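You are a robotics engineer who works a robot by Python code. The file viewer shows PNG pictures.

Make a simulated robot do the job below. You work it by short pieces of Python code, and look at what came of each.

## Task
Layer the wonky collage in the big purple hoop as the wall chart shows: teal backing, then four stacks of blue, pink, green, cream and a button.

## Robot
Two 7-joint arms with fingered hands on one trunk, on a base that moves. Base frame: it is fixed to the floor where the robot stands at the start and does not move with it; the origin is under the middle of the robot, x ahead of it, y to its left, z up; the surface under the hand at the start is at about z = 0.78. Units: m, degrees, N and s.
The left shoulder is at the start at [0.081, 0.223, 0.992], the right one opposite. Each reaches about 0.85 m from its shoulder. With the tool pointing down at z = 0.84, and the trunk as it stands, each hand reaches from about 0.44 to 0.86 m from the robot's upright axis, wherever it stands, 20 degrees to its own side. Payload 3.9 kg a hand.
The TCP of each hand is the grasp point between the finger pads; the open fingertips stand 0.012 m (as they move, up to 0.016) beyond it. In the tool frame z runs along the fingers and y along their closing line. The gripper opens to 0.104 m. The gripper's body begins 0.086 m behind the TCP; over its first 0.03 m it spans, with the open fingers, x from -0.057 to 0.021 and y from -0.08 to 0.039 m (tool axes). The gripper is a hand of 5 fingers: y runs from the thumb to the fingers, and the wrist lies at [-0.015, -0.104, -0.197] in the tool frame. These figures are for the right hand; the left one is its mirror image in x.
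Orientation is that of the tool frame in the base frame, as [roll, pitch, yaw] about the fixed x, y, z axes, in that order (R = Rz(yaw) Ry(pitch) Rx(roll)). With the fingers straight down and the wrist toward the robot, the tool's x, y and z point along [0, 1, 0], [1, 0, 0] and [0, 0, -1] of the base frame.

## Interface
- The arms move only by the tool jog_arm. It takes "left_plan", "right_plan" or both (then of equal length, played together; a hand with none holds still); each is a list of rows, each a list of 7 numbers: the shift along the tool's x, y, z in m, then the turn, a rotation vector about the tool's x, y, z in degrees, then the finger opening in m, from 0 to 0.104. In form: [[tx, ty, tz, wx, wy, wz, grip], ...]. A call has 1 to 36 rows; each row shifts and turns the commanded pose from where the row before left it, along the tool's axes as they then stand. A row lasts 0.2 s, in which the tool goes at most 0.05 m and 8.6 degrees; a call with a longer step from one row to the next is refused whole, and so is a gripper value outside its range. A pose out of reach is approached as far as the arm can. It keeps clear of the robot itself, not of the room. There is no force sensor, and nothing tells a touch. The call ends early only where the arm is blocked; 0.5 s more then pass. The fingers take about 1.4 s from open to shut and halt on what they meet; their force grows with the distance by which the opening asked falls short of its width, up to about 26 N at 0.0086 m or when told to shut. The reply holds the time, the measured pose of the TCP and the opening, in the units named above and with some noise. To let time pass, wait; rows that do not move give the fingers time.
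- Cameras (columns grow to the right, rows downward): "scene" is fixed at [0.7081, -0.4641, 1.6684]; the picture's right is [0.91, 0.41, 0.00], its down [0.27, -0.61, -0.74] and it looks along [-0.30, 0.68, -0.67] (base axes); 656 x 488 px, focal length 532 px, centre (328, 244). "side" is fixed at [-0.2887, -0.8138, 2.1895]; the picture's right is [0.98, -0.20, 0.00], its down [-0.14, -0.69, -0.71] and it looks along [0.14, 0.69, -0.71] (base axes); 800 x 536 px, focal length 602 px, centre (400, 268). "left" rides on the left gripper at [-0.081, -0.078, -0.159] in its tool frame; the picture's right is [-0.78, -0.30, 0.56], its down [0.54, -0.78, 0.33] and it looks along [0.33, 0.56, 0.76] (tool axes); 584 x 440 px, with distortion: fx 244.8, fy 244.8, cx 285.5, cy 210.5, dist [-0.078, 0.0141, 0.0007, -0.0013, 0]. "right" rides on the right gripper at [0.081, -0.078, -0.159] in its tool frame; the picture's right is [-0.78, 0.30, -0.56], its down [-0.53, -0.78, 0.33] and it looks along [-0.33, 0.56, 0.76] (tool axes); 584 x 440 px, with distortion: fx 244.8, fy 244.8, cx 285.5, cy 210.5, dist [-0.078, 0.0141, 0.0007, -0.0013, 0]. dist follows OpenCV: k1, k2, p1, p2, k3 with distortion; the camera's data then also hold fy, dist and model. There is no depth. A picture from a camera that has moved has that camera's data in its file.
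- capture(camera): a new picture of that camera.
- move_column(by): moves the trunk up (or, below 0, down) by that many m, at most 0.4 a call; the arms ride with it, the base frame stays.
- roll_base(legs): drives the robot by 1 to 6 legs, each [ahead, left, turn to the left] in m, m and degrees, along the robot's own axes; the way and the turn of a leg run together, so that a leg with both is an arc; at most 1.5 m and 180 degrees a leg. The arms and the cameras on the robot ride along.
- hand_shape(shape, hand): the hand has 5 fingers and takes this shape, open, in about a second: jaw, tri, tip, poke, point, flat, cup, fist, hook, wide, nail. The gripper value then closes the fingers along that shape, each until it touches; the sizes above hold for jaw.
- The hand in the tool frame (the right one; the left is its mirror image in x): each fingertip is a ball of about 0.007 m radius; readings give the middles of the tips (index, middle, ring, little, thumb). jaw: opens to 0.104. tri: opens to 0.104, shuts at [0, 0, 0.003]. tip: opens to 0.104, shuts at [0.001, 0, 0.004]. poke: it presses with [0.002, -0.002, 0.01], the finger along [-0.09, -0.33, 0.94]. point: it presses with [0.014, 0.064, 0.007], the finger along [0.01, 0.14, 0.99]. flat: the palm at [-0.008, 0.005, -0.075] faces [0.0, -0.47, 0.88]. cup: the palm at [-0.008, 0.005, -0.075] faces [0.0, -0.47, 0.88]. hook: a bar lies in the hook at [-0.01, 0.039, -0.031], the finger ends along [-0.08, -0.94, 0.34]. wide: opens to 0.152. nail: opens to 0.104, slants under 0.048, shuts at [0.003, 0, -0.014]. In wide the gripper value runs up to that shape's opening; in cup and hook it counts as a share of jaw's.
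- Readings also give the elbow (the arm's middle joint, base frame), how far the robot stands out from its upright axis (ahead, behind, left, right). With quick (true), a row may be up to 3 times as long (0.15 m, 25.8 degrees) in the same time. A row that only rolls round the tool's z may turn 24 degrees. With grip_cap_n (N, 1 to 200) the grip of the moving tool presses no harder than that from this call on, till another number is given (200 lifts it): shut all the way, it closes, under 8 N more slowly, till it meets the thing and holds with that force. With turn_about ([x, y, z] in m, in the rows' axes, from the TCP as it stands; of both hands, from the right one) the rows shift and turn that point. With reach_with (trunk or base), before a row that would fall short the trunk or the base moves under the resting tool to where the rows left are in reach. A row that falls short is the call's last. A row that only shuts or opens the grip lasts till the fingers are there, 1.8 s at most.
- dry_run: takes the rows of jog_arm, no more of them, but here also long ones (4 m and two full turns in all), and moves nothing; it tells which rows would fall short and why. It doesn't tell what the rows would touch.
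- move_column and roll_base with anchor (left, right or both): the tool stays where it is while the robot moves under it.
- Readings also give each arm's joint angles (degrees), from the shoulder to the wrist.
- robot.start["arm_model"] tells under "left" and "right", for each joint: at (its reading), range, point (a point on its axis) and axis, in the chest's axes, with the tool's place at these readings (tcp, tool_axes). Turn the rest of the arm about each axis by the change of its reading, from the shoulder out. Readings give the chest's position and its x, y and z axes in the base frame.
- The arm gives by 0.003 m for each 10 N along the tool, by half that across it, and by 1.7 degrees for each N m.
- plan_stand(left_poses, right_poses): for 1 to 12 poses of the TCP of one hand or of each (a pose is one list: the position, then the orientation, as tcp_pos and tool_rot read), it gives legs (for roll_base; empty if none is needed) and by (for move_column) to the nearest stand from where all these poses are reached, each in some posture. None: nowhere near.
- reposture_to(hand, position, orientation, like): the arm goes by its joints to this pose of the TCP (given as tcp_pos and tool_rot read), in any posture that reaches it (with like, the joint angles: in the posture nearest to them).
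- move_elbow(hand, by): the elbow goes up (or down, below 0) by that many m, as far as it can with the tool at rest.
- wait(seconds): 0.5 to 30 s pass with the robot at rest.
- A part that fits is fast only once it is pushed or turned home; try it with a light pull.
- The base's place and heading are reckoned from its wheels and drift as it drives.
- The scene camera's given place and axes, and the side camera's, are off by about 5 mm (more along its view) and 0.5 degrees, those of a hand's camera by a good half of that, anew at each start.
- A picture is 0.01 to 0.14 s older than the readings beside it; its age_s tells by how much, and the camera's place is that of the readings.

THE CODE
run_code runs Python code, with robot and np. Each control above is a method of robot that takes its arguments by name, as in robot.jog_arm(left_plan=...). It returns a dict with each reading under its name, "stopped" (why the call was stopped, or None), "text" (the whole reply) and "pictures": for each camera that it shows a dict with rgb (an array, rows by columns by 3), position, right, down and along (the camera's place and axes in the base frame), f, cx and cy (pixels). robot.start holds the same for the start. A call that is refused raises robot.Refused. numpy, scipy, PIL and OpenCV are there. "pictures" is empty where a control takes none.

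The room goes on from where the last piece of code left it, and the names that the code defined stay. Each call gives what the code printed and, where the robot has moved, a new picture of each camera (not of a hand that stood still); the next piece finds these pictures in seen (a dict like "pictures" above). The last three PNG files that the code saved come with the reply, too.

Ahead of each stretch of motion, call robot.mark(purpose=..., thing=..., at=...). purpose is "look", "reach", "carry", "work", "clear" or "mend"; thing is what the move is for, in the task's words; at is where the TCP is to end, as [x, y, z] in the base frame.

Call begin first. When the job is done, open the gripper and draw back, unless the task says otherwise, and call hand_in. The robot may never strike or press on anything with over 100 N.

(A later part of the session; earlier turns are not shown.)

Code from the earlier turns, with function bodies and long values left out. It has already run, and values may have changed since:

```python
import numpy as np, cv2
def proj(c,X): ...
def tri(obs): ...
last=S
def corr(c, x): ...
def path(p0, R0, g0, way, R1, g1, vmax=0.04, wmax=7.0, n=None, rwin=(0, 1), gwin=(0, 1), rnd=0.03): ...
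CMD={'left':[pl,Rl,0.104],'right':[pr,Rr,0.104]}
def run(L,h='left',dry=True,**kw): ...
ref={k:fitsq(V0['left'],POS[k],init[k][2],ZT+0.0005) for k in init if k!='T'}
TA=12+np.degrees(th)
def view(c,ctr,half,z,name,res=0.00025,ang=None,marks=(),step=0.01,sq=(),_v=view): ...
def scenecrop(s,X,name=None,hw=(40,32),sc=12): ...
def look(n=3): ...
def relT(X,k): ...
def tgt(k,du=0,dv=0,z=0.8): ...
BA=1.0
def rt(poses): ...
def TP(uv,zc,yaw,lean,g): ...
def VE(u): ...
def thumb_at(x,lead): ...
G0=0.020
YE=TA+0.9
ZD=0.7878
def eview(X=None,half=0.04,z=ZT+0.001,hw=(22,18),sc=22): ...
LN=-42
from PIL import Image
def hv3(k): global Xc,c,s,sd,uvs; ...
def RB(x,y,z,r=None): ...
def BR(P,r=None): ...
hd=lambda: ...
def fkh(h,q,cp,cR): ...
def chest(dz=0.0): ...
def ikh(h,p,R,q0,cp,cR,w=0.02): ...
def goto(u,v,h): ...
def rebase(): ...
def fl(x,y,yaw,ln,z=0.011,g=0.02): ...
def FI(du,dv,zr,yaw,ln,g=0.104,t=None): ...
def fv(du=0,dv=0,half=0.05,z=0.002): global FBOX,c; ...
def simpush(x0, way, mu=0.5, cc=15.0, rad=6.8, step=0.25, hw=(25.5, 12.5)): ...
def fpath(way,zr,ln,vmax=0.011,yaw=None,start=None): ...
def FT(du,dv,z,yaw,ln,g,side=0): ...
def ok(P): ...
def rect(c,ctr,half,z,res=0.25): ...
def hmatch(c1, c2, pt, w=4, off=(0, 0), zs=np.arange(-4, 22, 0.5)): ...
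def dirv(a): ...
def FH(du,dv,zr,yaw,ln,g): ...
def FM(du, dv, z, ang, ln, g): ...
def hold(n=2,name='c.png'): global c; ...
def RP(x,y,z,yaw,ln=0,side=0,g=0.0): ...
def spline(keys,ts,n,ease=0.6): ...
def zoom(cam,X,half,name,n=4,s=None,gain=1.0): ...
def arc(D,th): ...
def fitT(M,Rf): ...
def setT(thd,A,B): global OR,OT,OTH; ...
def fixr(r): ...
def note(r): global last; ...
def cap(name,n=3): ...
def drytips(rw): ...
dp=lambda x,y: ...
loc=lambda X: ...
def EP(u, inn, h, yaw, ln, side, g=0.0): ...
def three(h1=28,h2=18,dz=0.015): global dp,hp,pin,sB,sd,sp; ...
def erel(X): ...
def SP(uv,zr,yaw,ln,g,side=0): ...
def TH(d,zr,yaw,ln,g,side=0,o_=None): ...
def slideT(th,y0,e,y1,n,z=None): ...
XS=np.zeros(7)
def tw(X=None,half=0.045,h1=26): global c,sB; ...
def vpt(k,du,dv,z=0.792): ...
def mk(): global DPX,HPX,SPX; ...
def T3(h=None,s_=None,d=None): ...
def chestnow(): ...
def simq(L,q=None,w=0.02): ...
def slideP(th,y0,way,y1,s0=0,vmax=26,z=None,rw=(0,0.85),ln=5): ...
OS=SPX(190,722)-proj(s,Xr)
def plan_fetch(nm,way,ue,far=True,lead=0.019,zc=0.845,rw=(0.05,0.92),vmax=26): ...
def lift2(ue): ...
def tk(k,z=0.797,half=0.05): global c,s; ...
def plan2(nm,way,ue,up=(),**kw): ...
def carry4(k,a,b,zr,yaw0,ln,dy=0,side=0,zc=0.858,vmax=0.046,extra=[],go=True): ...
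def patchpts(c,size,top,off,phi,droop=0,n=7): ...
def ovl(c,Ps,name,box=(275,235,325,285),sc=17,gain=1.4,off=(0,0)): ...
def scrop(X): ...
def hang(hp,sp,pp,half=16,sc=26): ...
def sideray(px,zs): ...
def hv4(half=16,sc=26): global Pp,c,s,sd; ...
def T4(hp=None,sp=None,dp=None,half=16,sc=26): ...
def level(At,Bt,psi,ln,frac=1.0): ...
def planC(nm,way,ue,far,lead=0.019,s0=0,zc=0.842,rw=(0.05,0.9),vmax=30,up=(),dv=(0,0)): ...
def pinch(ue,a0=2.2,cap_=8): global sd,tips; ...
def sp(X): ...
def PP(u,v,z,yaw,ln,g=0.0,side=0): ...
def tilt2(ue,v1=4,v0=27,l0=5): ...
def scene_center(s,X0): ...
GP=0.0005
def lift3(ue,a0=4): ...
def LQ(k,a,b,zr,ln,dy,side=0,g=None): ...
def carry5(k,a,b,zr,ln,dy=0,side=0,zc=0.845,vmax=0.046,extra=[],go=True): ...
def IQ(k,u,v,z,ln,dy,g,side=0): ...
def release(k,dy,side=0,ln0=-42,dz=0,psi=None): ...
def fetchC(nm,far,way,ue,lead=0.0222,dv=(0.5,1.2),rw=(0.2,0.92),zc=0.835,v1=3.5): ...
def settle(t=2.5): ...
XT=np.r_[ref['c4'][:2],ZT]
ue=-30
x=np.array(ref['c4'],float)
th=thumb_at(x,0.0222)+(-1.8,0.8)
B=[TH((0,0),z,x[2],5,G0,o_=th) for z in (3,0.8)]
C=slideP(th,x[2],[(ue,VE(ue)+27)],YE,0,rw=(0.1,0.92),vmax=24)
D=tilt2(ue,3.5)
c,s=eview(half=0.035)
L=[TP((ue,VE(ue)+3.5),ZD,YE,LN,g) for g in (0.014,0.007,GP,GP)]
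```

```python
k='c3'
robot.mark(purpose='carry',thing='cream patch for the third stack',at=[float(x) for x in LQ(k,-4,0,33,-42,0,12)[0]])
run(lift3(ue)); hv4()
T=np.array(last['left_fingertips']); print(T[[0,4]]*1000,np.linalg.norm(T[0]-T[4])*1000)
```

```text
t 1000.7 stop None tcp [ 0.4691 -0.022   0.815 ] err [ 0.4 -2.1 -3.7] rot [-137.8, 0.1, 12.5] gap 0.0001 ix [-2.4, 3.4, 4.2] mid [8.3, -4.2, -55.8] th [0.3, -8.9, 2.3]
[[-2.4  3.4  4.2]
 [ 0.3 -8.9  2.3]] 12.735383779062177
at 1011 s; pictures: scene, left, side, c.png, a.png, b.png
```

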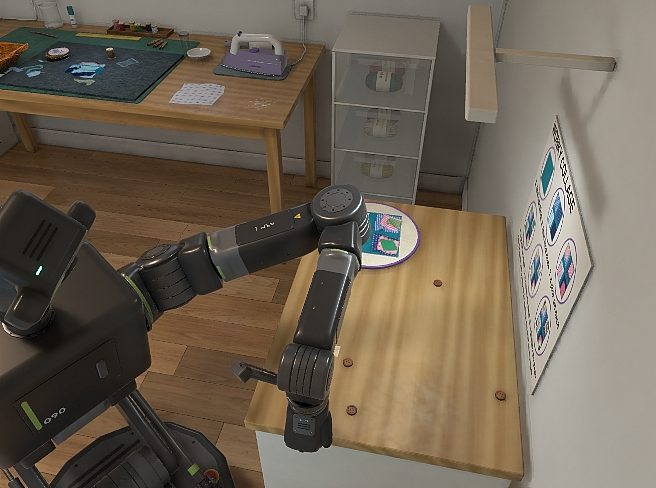

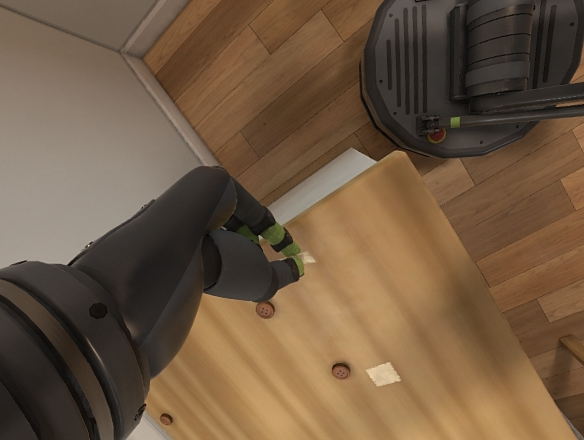

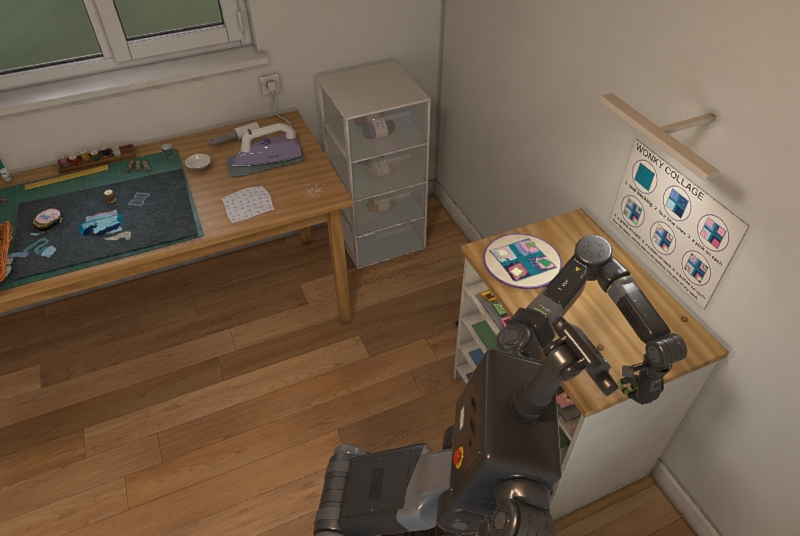

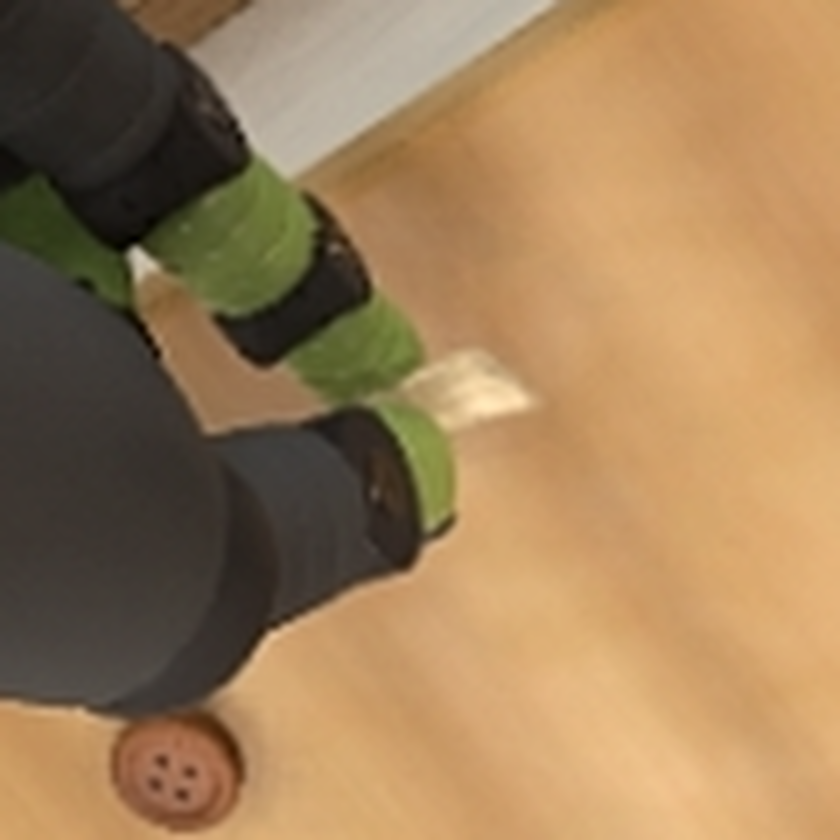

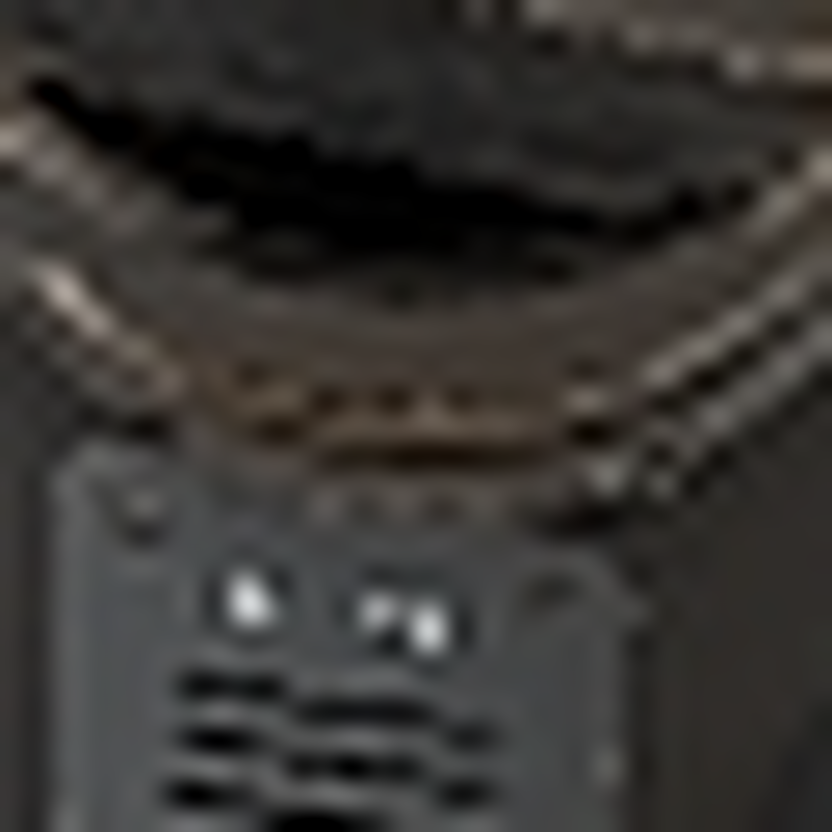

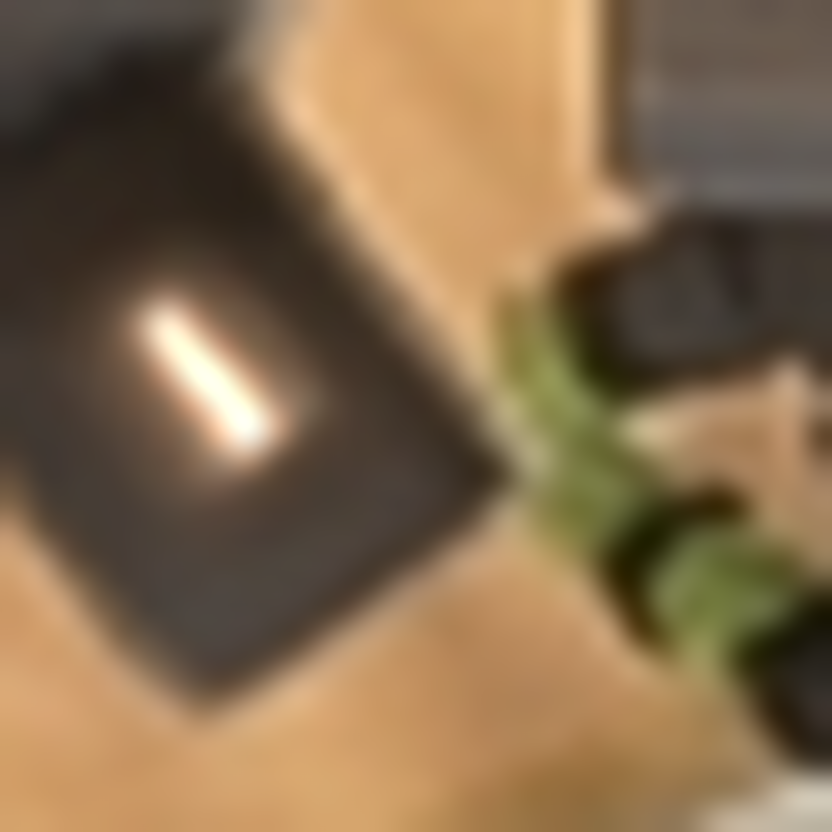

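```python
PIN=(c['tips'][0]+c['tips'][4])/2; print(PIN)
old=list(CMD['left'])
def test(k,dy,side,ln=-42,a=3,zr=22,psi=None):
    q=LQ(k,a,0,zr,ln,dy,side); CMD['left']=list(q); Lr=release(k,dy,side=side,ln0=ln,psi=psi); CMD['left']=old
    p,R,g=old; L=path(p,R,g,[LQ(k,-4,0,34,ln,dy,side)[0]],q[1],g,n=14)
    return rt(L+[q]+Lr)
for dy in (-15,-5,5,15):
    for side in (0,6,12):
        print(dy,side,test(k,dy,side)[:150])
```

```text
[-0.00105 -0.00275  0.00325]
-15 0 left hand would fall short: row 14, 15, 16 (row 14: the arm is stretched; short by 0.018 m and 2.0 degrees; another posture of the arm reaches the las
-15 6 OK
-15 12 OK
-5 0 left hand would fall short: row 13, 14, 15, 16 (row 13: the arm is stretched; short by 0.005 m and 1.0 degrees; another posture of the arm reaches the
-5 6 left hand would fall short: row 14, 15 (row 14: the arm is stretched; short by 0.008 m and 1.0 degrees; another posture of the arm reaches the last po
-5 12 OK
5 0 left hand would fall short: row 13, 14, 15, 16 (row 13: joint 4 at its end (1 is at the shoulder); short by 0.012 m and 2.0 degrees; another posture o
5 6 left hand would fall short: row 14, 15 (row 14: the arm is stretched; short by 0.017 m and 3.0 degrees; another posture of the arm reaches the last po
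5 12 left hand would fall short: row 16 (row 16: joint 4 at its end (1 is at the shoulder); short by 0.004 m and 4.0 degrees; another posture of the arm re
15 0 left hand would fall short: row 13, 14, 15, 16 (row 13: the arm is stretched; short by 0.017 m and 3.0 degrees; another posture of the arm reaches the
15 6 left hand would fall short: row 14, 15, 17 (row 14: the arm is stretched; short by 0.022 m and 3.0 degrees; another posture of the arm reaches the las
15 12 left hand would fall short: row 14, 15 (row 14: the arm is stretched; short by 0.011 m and 2.0 degrees; another posture of the arm reaches the last po
at 1020 s; pictures: scene, side
```

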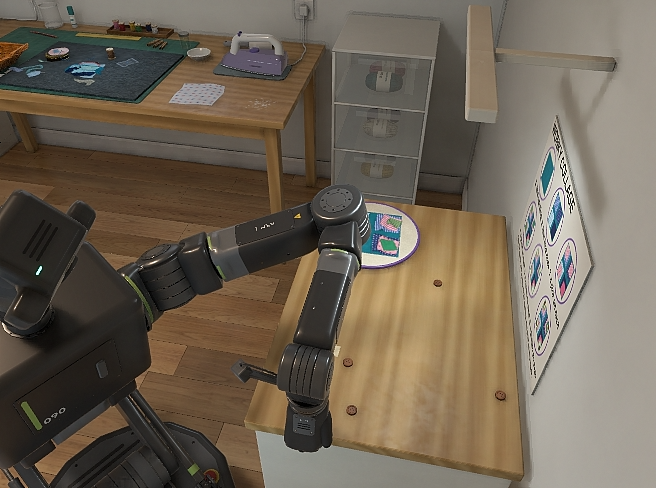

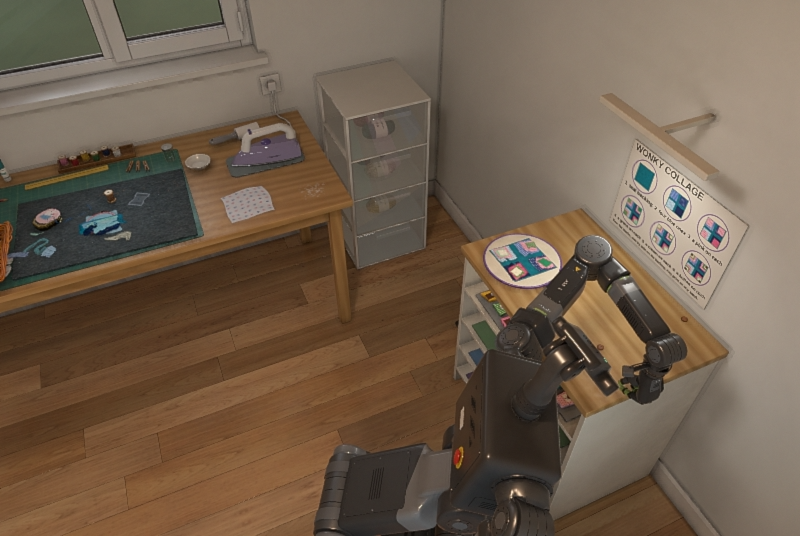

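```python
dy,sdt=-8,11
print(test(k,dy,sdt,a=5))
carry5(k,-4,1,36,-42,dy,sdt,vmax=0.042); hv3(k)
```

```text
OK
20 OK
t 1029.7 stop None tcp [0.4363 0.5822 0.8253] err [-0.7 -1.6 -2.4] rot [-137.4, -8.1, 87.1] gap 0.0001 ix [-2.2, 5.0, 4.2] mid [8.3, -4.2, -55.8] th [1.1, -9.0, 3.1]
tcp rel [ 0.  -0.5 34.9] [104.5, 89.6, -66.6, 27.5, 59.5, -98.0, -49.4]
pinch [-4.3 -0.3 34.2]
at 1038 s; pictures: scene, left, side, a.png, c.png, b.png
```

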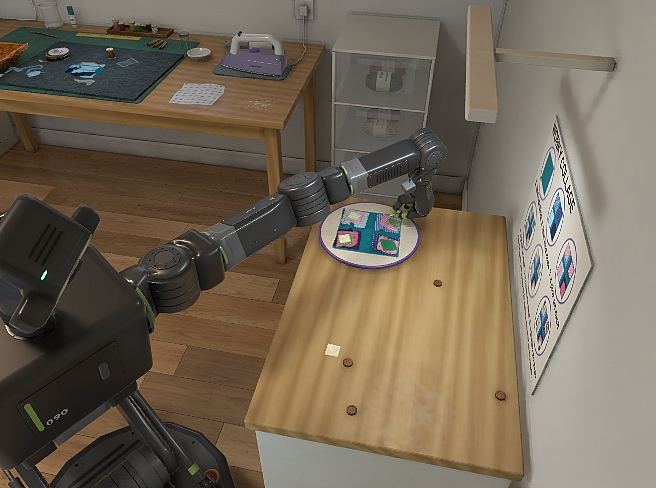

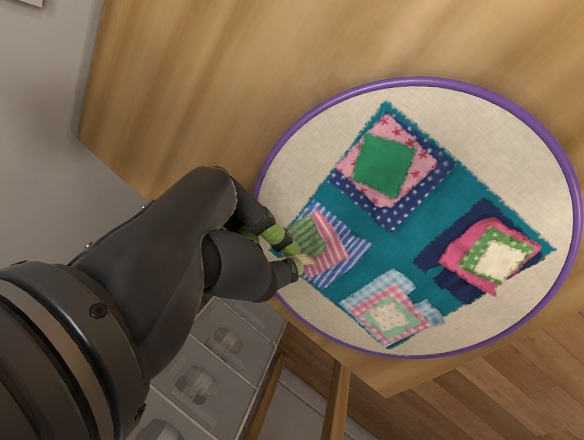

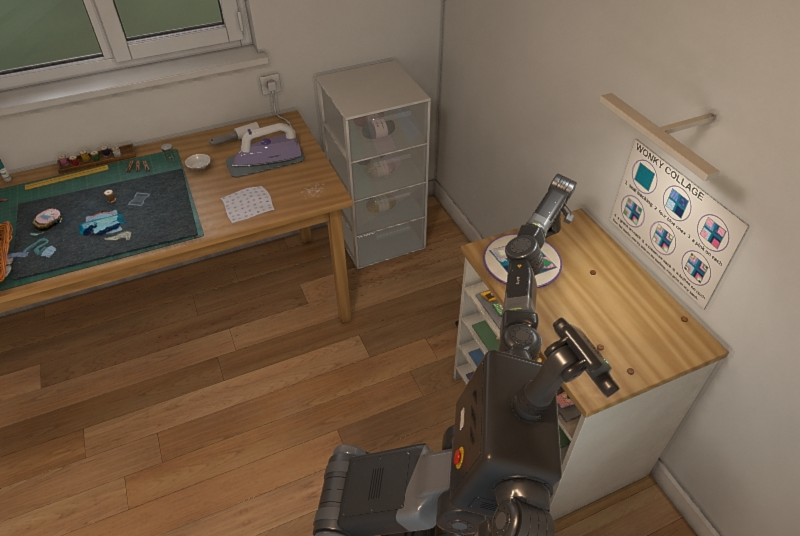

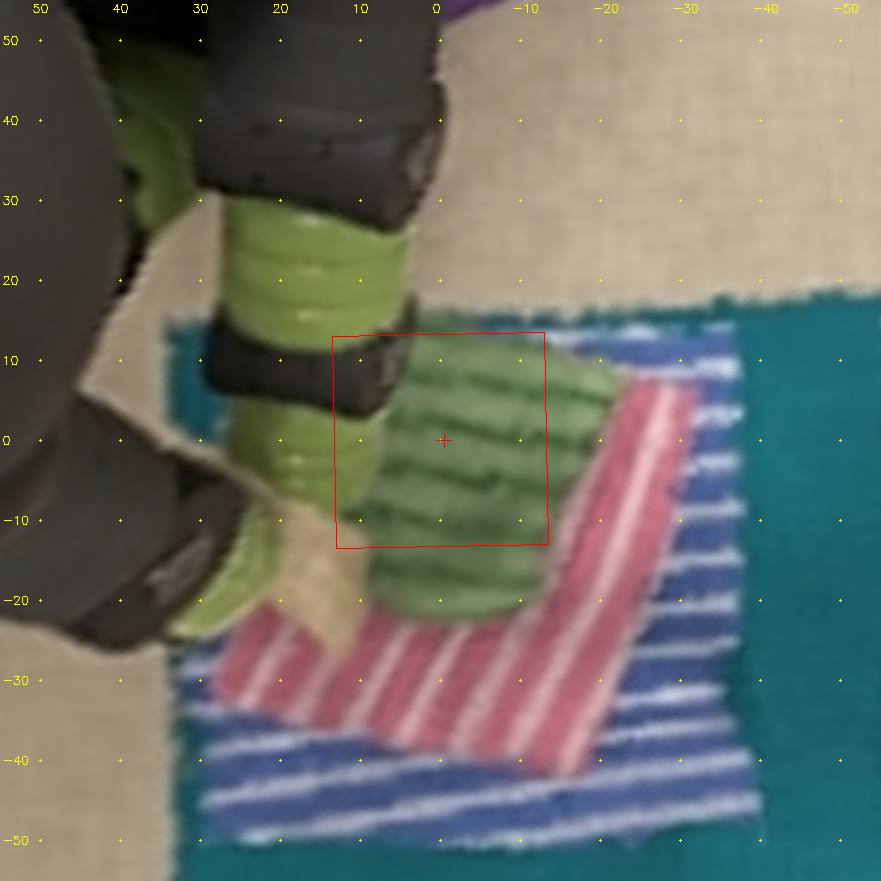

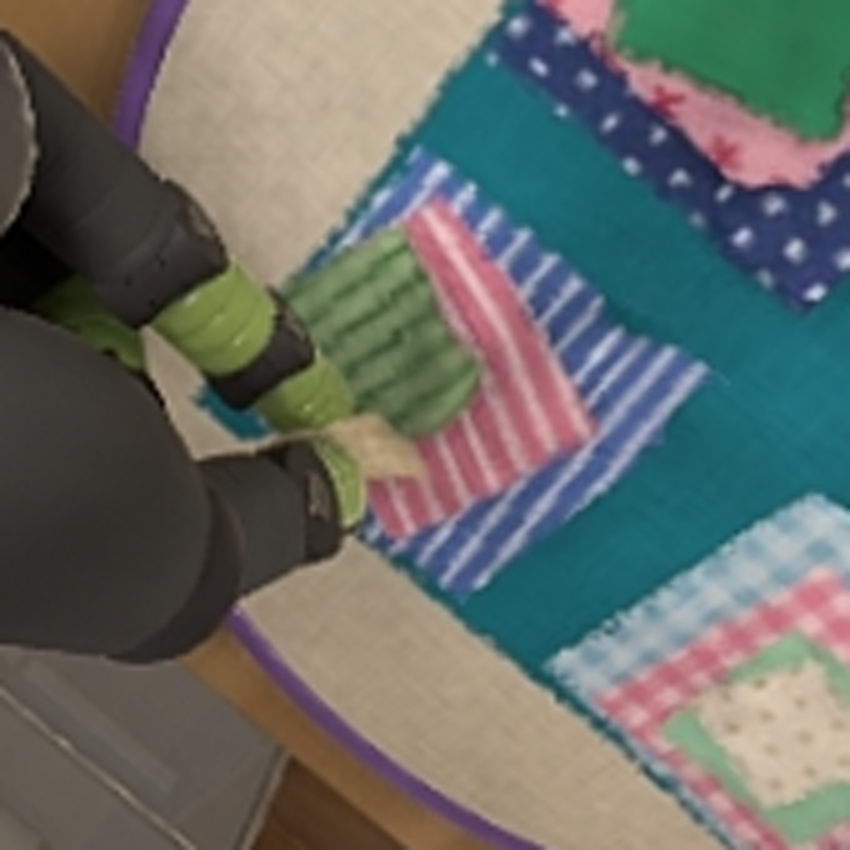

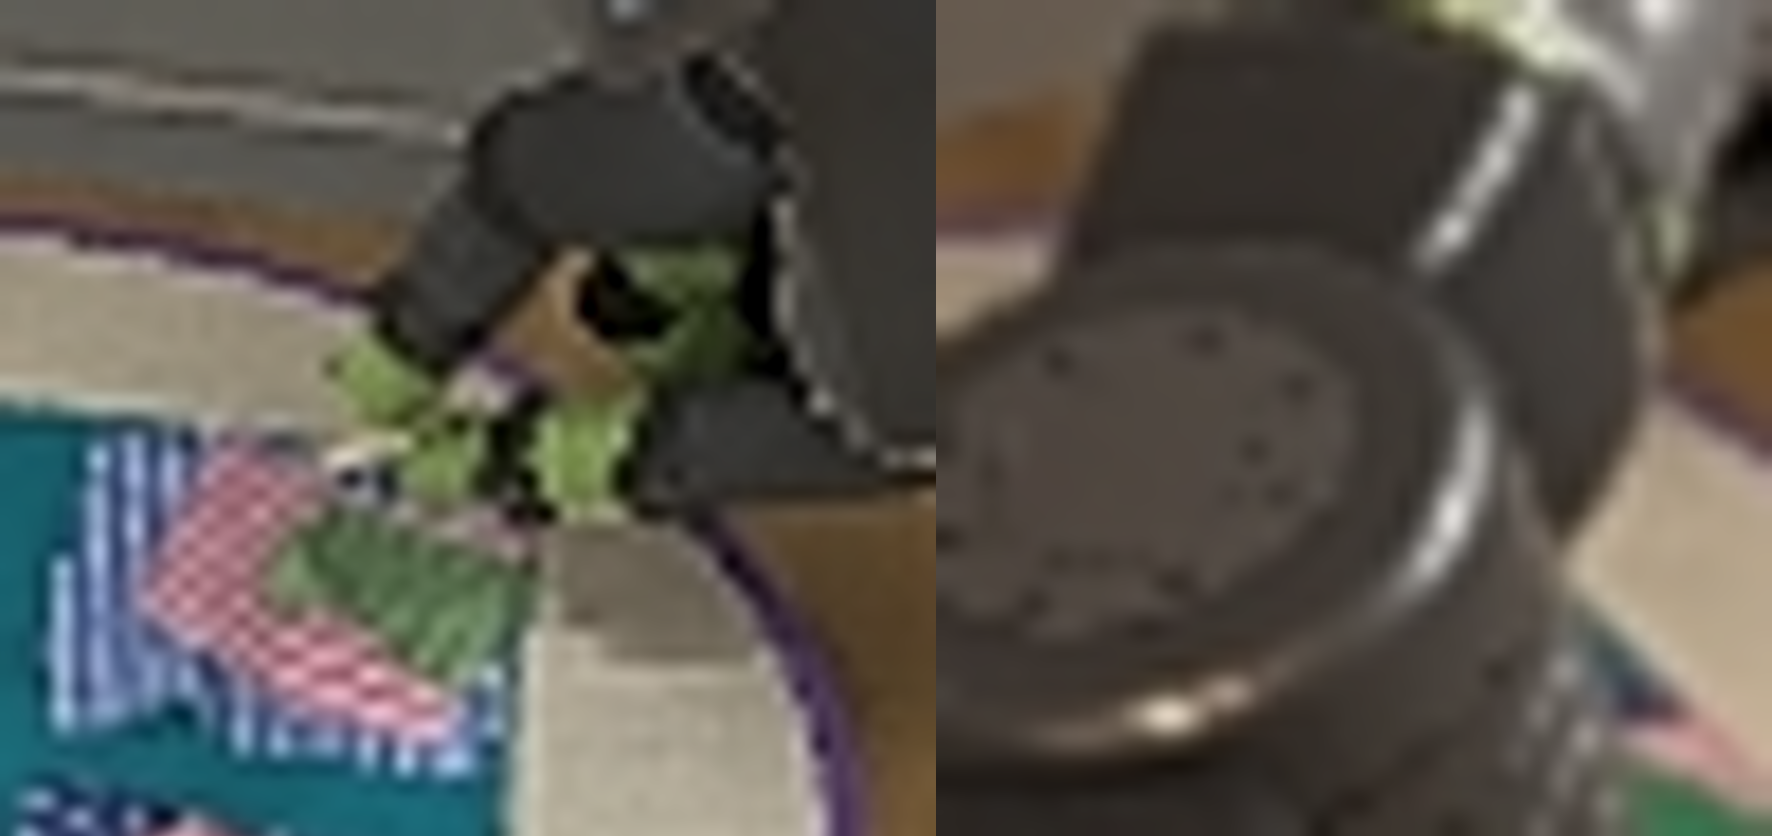

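```python
mk()
print('A',T3((-27.5,12),(322,462)))
print('B',T3((-11,9.5),(415,455)))
print('L',T3((-1,33),(480,385)))
for nm,h,s_ in (('g far-right',(8,-23),(445,682)),('g near-right',(-20.5,-12),(265,595))): print(nm,T3(h,s_))
print(relT(c['position'],k),[relT(c['tcp']+c['R']@c['tips'][i],k) for i in (0,4)])
c=look(8); view(c,tgt(k),0.04,0.797,'a.png',res=0.04/440,sq=[(*tgt(k)[:2],TA+BA-15,0.037)])
```

```text
A ([-17.8, -6.5, 26.7], [[-1.4, -3.3], [-0.9, -0.7]])
B ([-3.6, -12.0, 33.4], [[-1.1, -1.7], [-0.5, -0.3]])
L ([3.7, 11.0, 29.0], [[-0.8, -1.1], [-0.4, -0.2]])
g far-right ([7.1, -23.2, 1.5], [[0.8, 0.8], [0.4, 0.1]])
g near-right ([-20.4, -13.8, 4.9], [[0.5, 0.8], [0.3, 0.2]])
[  23.2 -113.5  191.1] [array([ 0.5, -1.9, 28.2]), array([-8.3,  2.3, 38.8])]
at 1045 s; pictures: a.png
```

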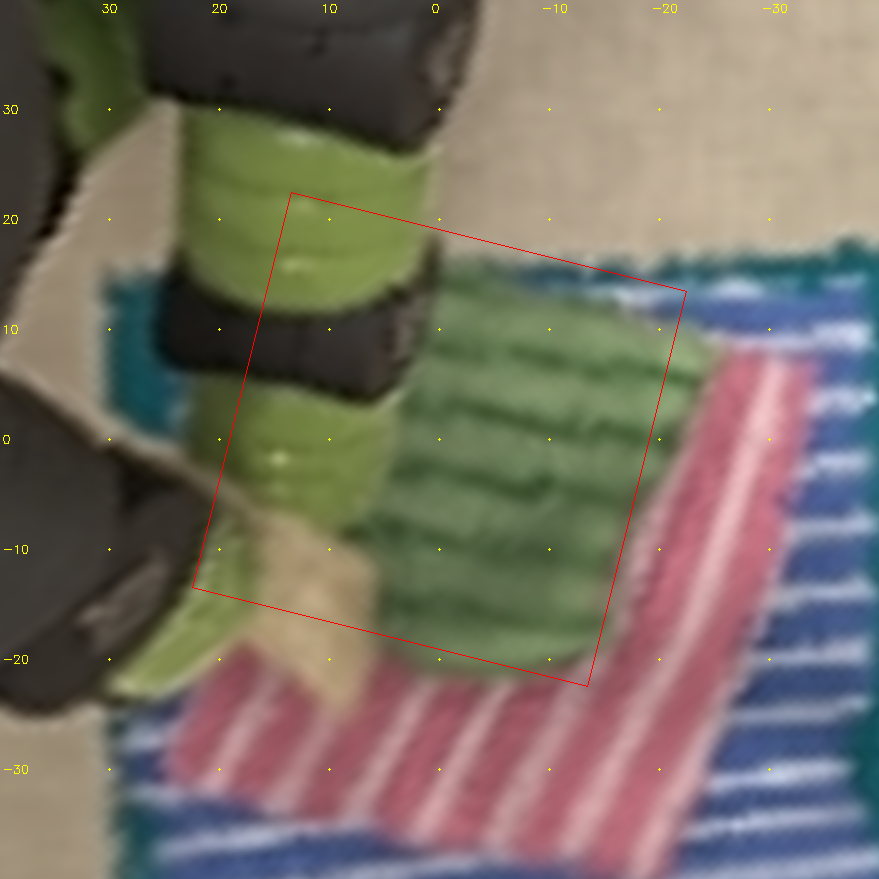

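```python
run([LQ(k,-4.2,-0.5,29,-42,dy,sdt),LQ(k,-3.5,-1.2,23.5,-42,dy,sdt)]); hv3(k)
c=look(8); view(c,tgt(k),0.04,0.797,'c.png',res=0.04/440,sq=[(*tgt(k)[:2],TA+BA-15,0.037)])
```

```text
t 1051.1 stop None tcp [0.4406 0.5795 0.8122] err [ 2.7 -2.2 -3. ] rot [-137.4, -8.2, 87.1] gap 0.0001 ix [-2.2, 5.0, 4.2] mid [8.3, -4.2, -55.8] th [1.1, -9.0, 3.1]
tcp rel [ 2.4 -3.4 22.3] [100.8, 90.9, -69.8, 29.6, 66.0, -95.8, -47.2]
pinch [-1.9 -3.2 21.6]
at 1064 s; pictures: scene, left, side, a.png, b.png, c.png
```

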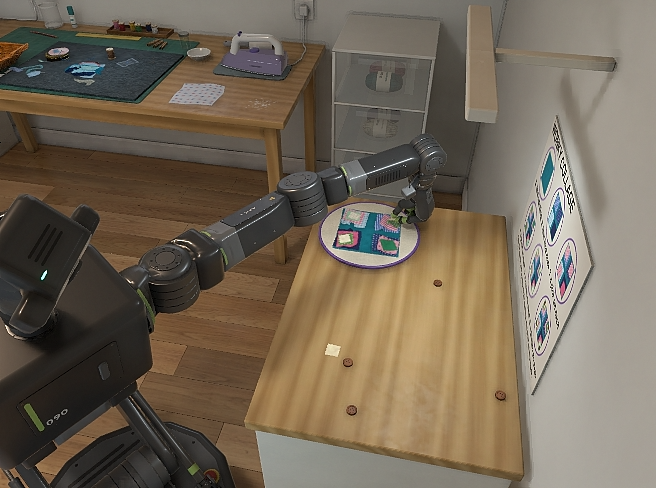

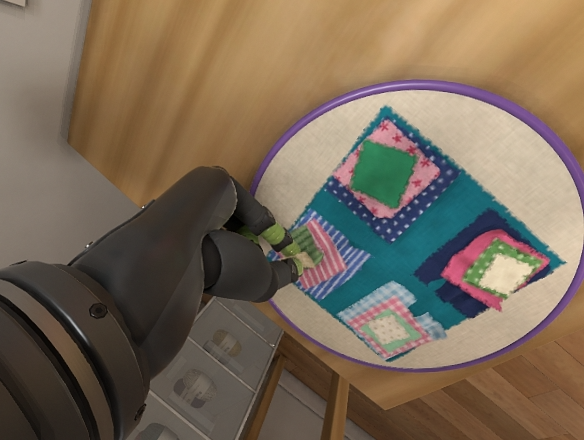

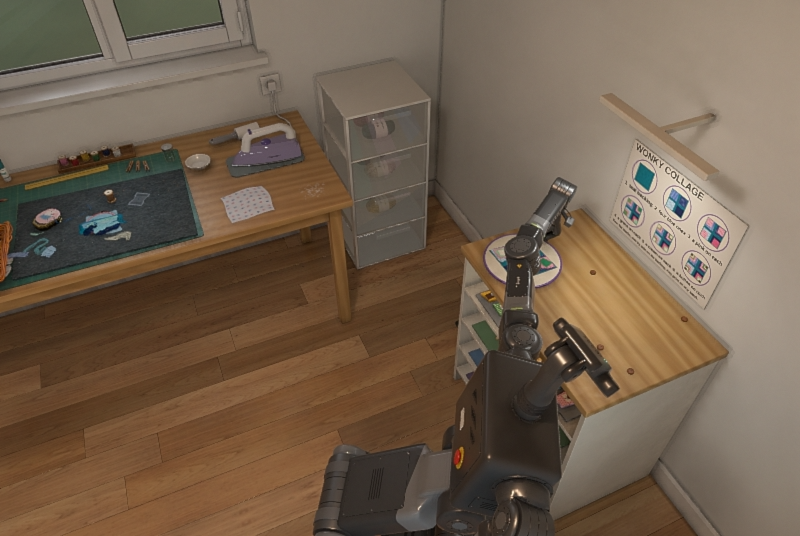

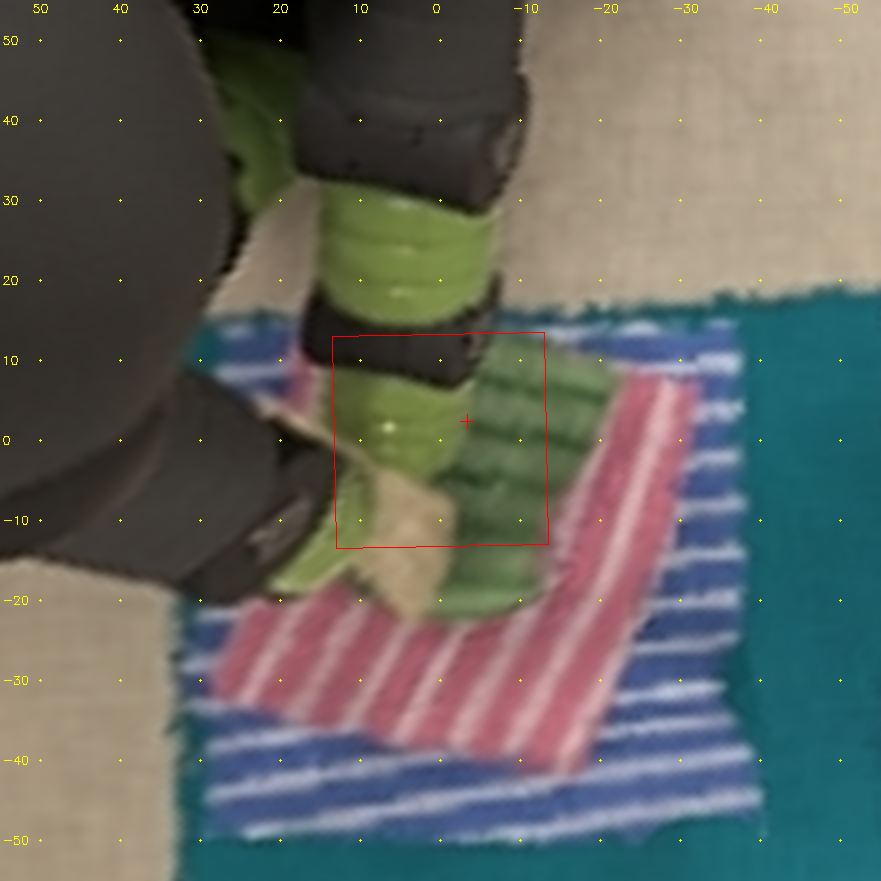

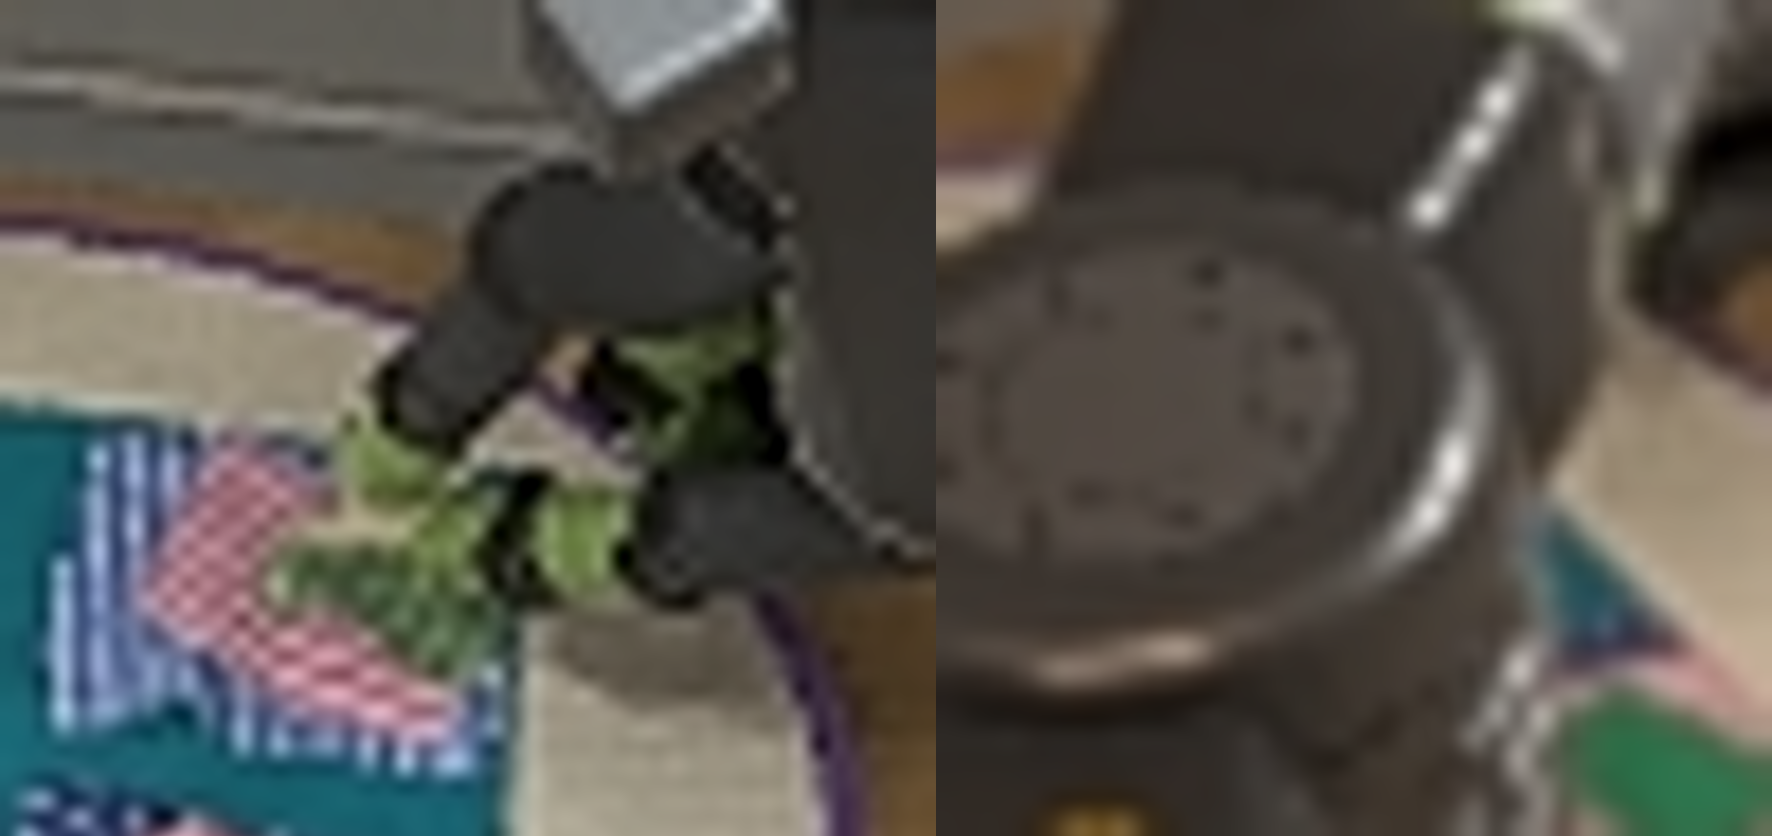

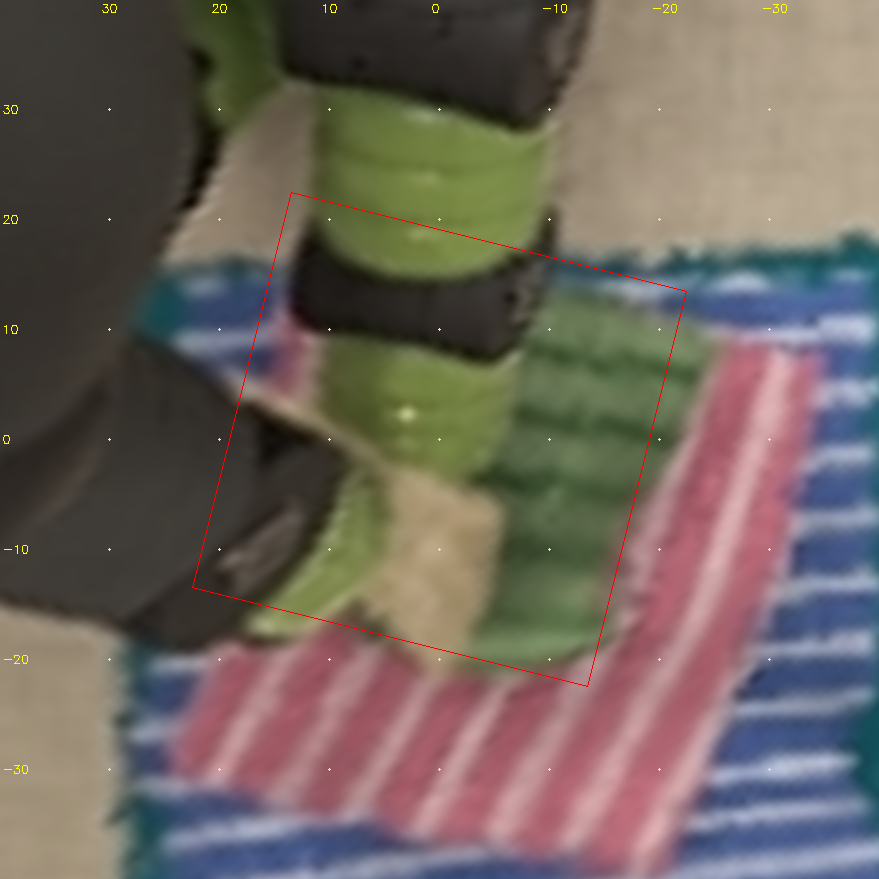

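```python
L=release(k,dy,side=sdt,dz=-0.3,psi=-20); print(rt(L))
robot.mark(purpose='clear',thing='cream patch on the third stack',at=[float(x) for x in L[-1][0]])
run(L); tk(k,z=0.797,half=0.04)
```

```text
OK
t 1070.4 stop None tcp [0.4479 0.574  0.8301] err [ 1.  -1.8 -2.7] rot [-177.0, -10.9, 94.1] gap 0.0189 ix [-1.0, 16.8, 4.3] mid [9.5, -4.1, -47.2] th [-0.4, -17.7, 3.3]
tcp rel [  9.2 -10.8  39.8]
tip 4 [-8.5 -8.3 30.4]
tip 0 [ 25.6 -13.   27.5]
at 1070 s; pictures: scene, left, side, a.png, b.png
```

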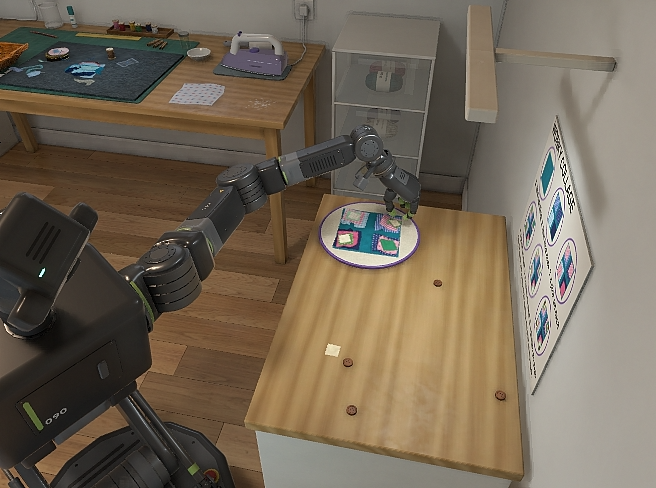

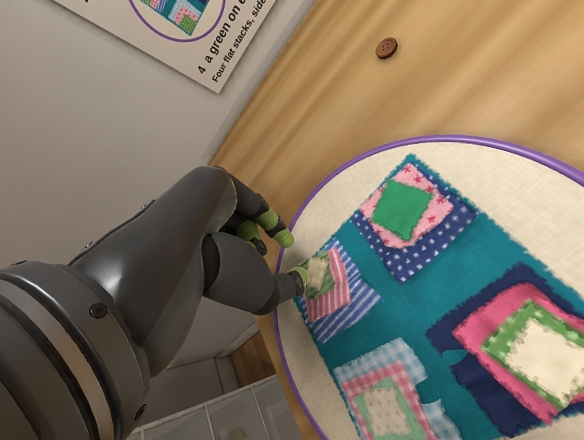

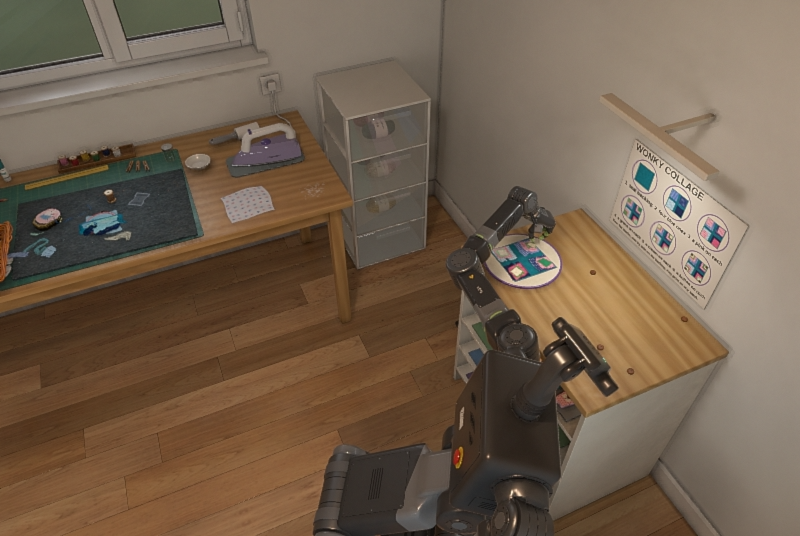

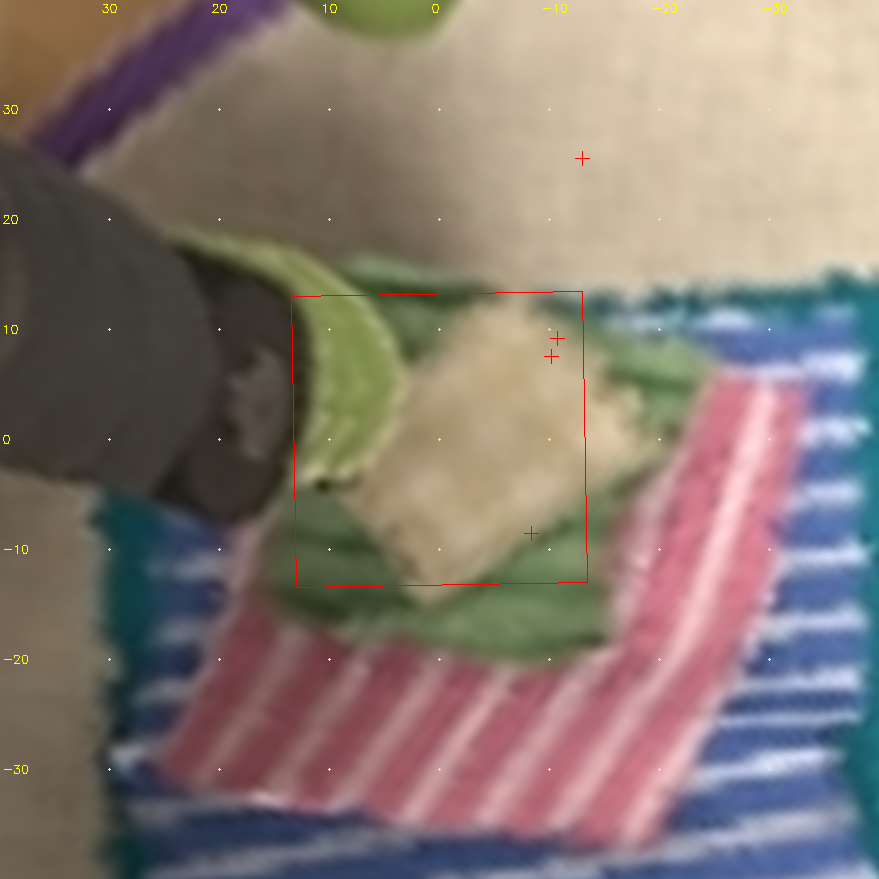

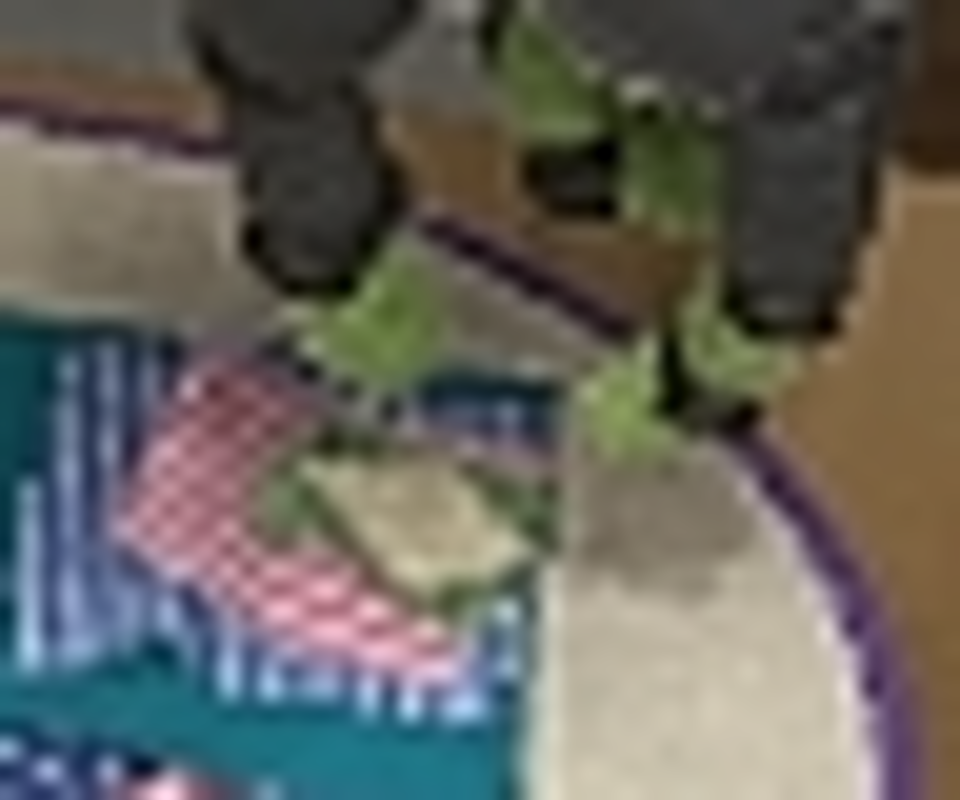

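```python
c=look(10); s=cap('scene',12); sd=cap('side',12)
u0=proj(corr(s,XS),tgt(k,0,0,0.797)).round().astype(int)-[24,20]
SP=lambda x,y:u0+(np.array([x,y])+0.5)/20-0.5
print('cam',relT(c['position'],k))
for h,p in (((-15,1),(300,465)),((-3,10),(440,455)),((13,-6),(530,545)),((0,-19.5),(420,590)),((6,-25),(450,620)),((-19,-15),(255,520))):
    X,e=tri([(c,proj(c,vpt(k,*h,z=0.797))),(s,SP(*p)-OS)]); print(h,relT(X,k),e)
zoom(c,tgt(k,0,0,0.797),36,'a.png',s=12) if False else None
q=proj(c,tgt(k,0,0,0.797)).astype(int); Image.fromarray(cv2.resize(np.clip(c['rgb'][q[1]-36:q[1]+36,q[0]-36:q[0]+36]*1.25,0,255).astype(np.uint8),None,fx=12,fy=12,interpolation=cv2.INTER_LANCZOS4)).save('a.png')
q=proj(sd,tgt(k,0,0,0.797)).astype(int); Image.fromarray(cv2.resize(np.clip(sd['rgb'][q[1]-15:q[1]+15,q[0]-15:q[0]+15]*1.4,0,255).astype(np.uint8),None,fx=28,fy=28,interpolation=cv2.INTER_CUBIC)).save('b.png')
scenecrop(s,tgt(k,0,0,0.797),'c.png',hw=(14,12),sc=34)
```

```text
cam [ -73.6 -110.5  184.4]
(-15, 1) [-14.5   4.4  -3.2] [array([3.2, 1.1]), array([ 0.9, -0.7])]
(-3, 10) [  1.9  19.6 -11.2] [array([2.2, 0.5]), array([ 0.6, -0.6])]
(13, -6) [16.2 -1.4 -6.1] [array([3. , 0.7]), array([ 0.8, -0.8])]
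(0, -19.5) [  3.1 -14.9  -6.1] [array([2.2, 0.7]), array([ 0.7, -0.5])]
(6, -25) [  8.  -22.2  -3.8] [array([2.8, 0.8]), array([ 0.8, -0.6])]
(-19, -15) [-19.  -13.2   0. ] [array([2.3, 1. ]), array([ 0.7, -0.4])]
at 1070 s; pictures: a.png, b.png, c.png
```

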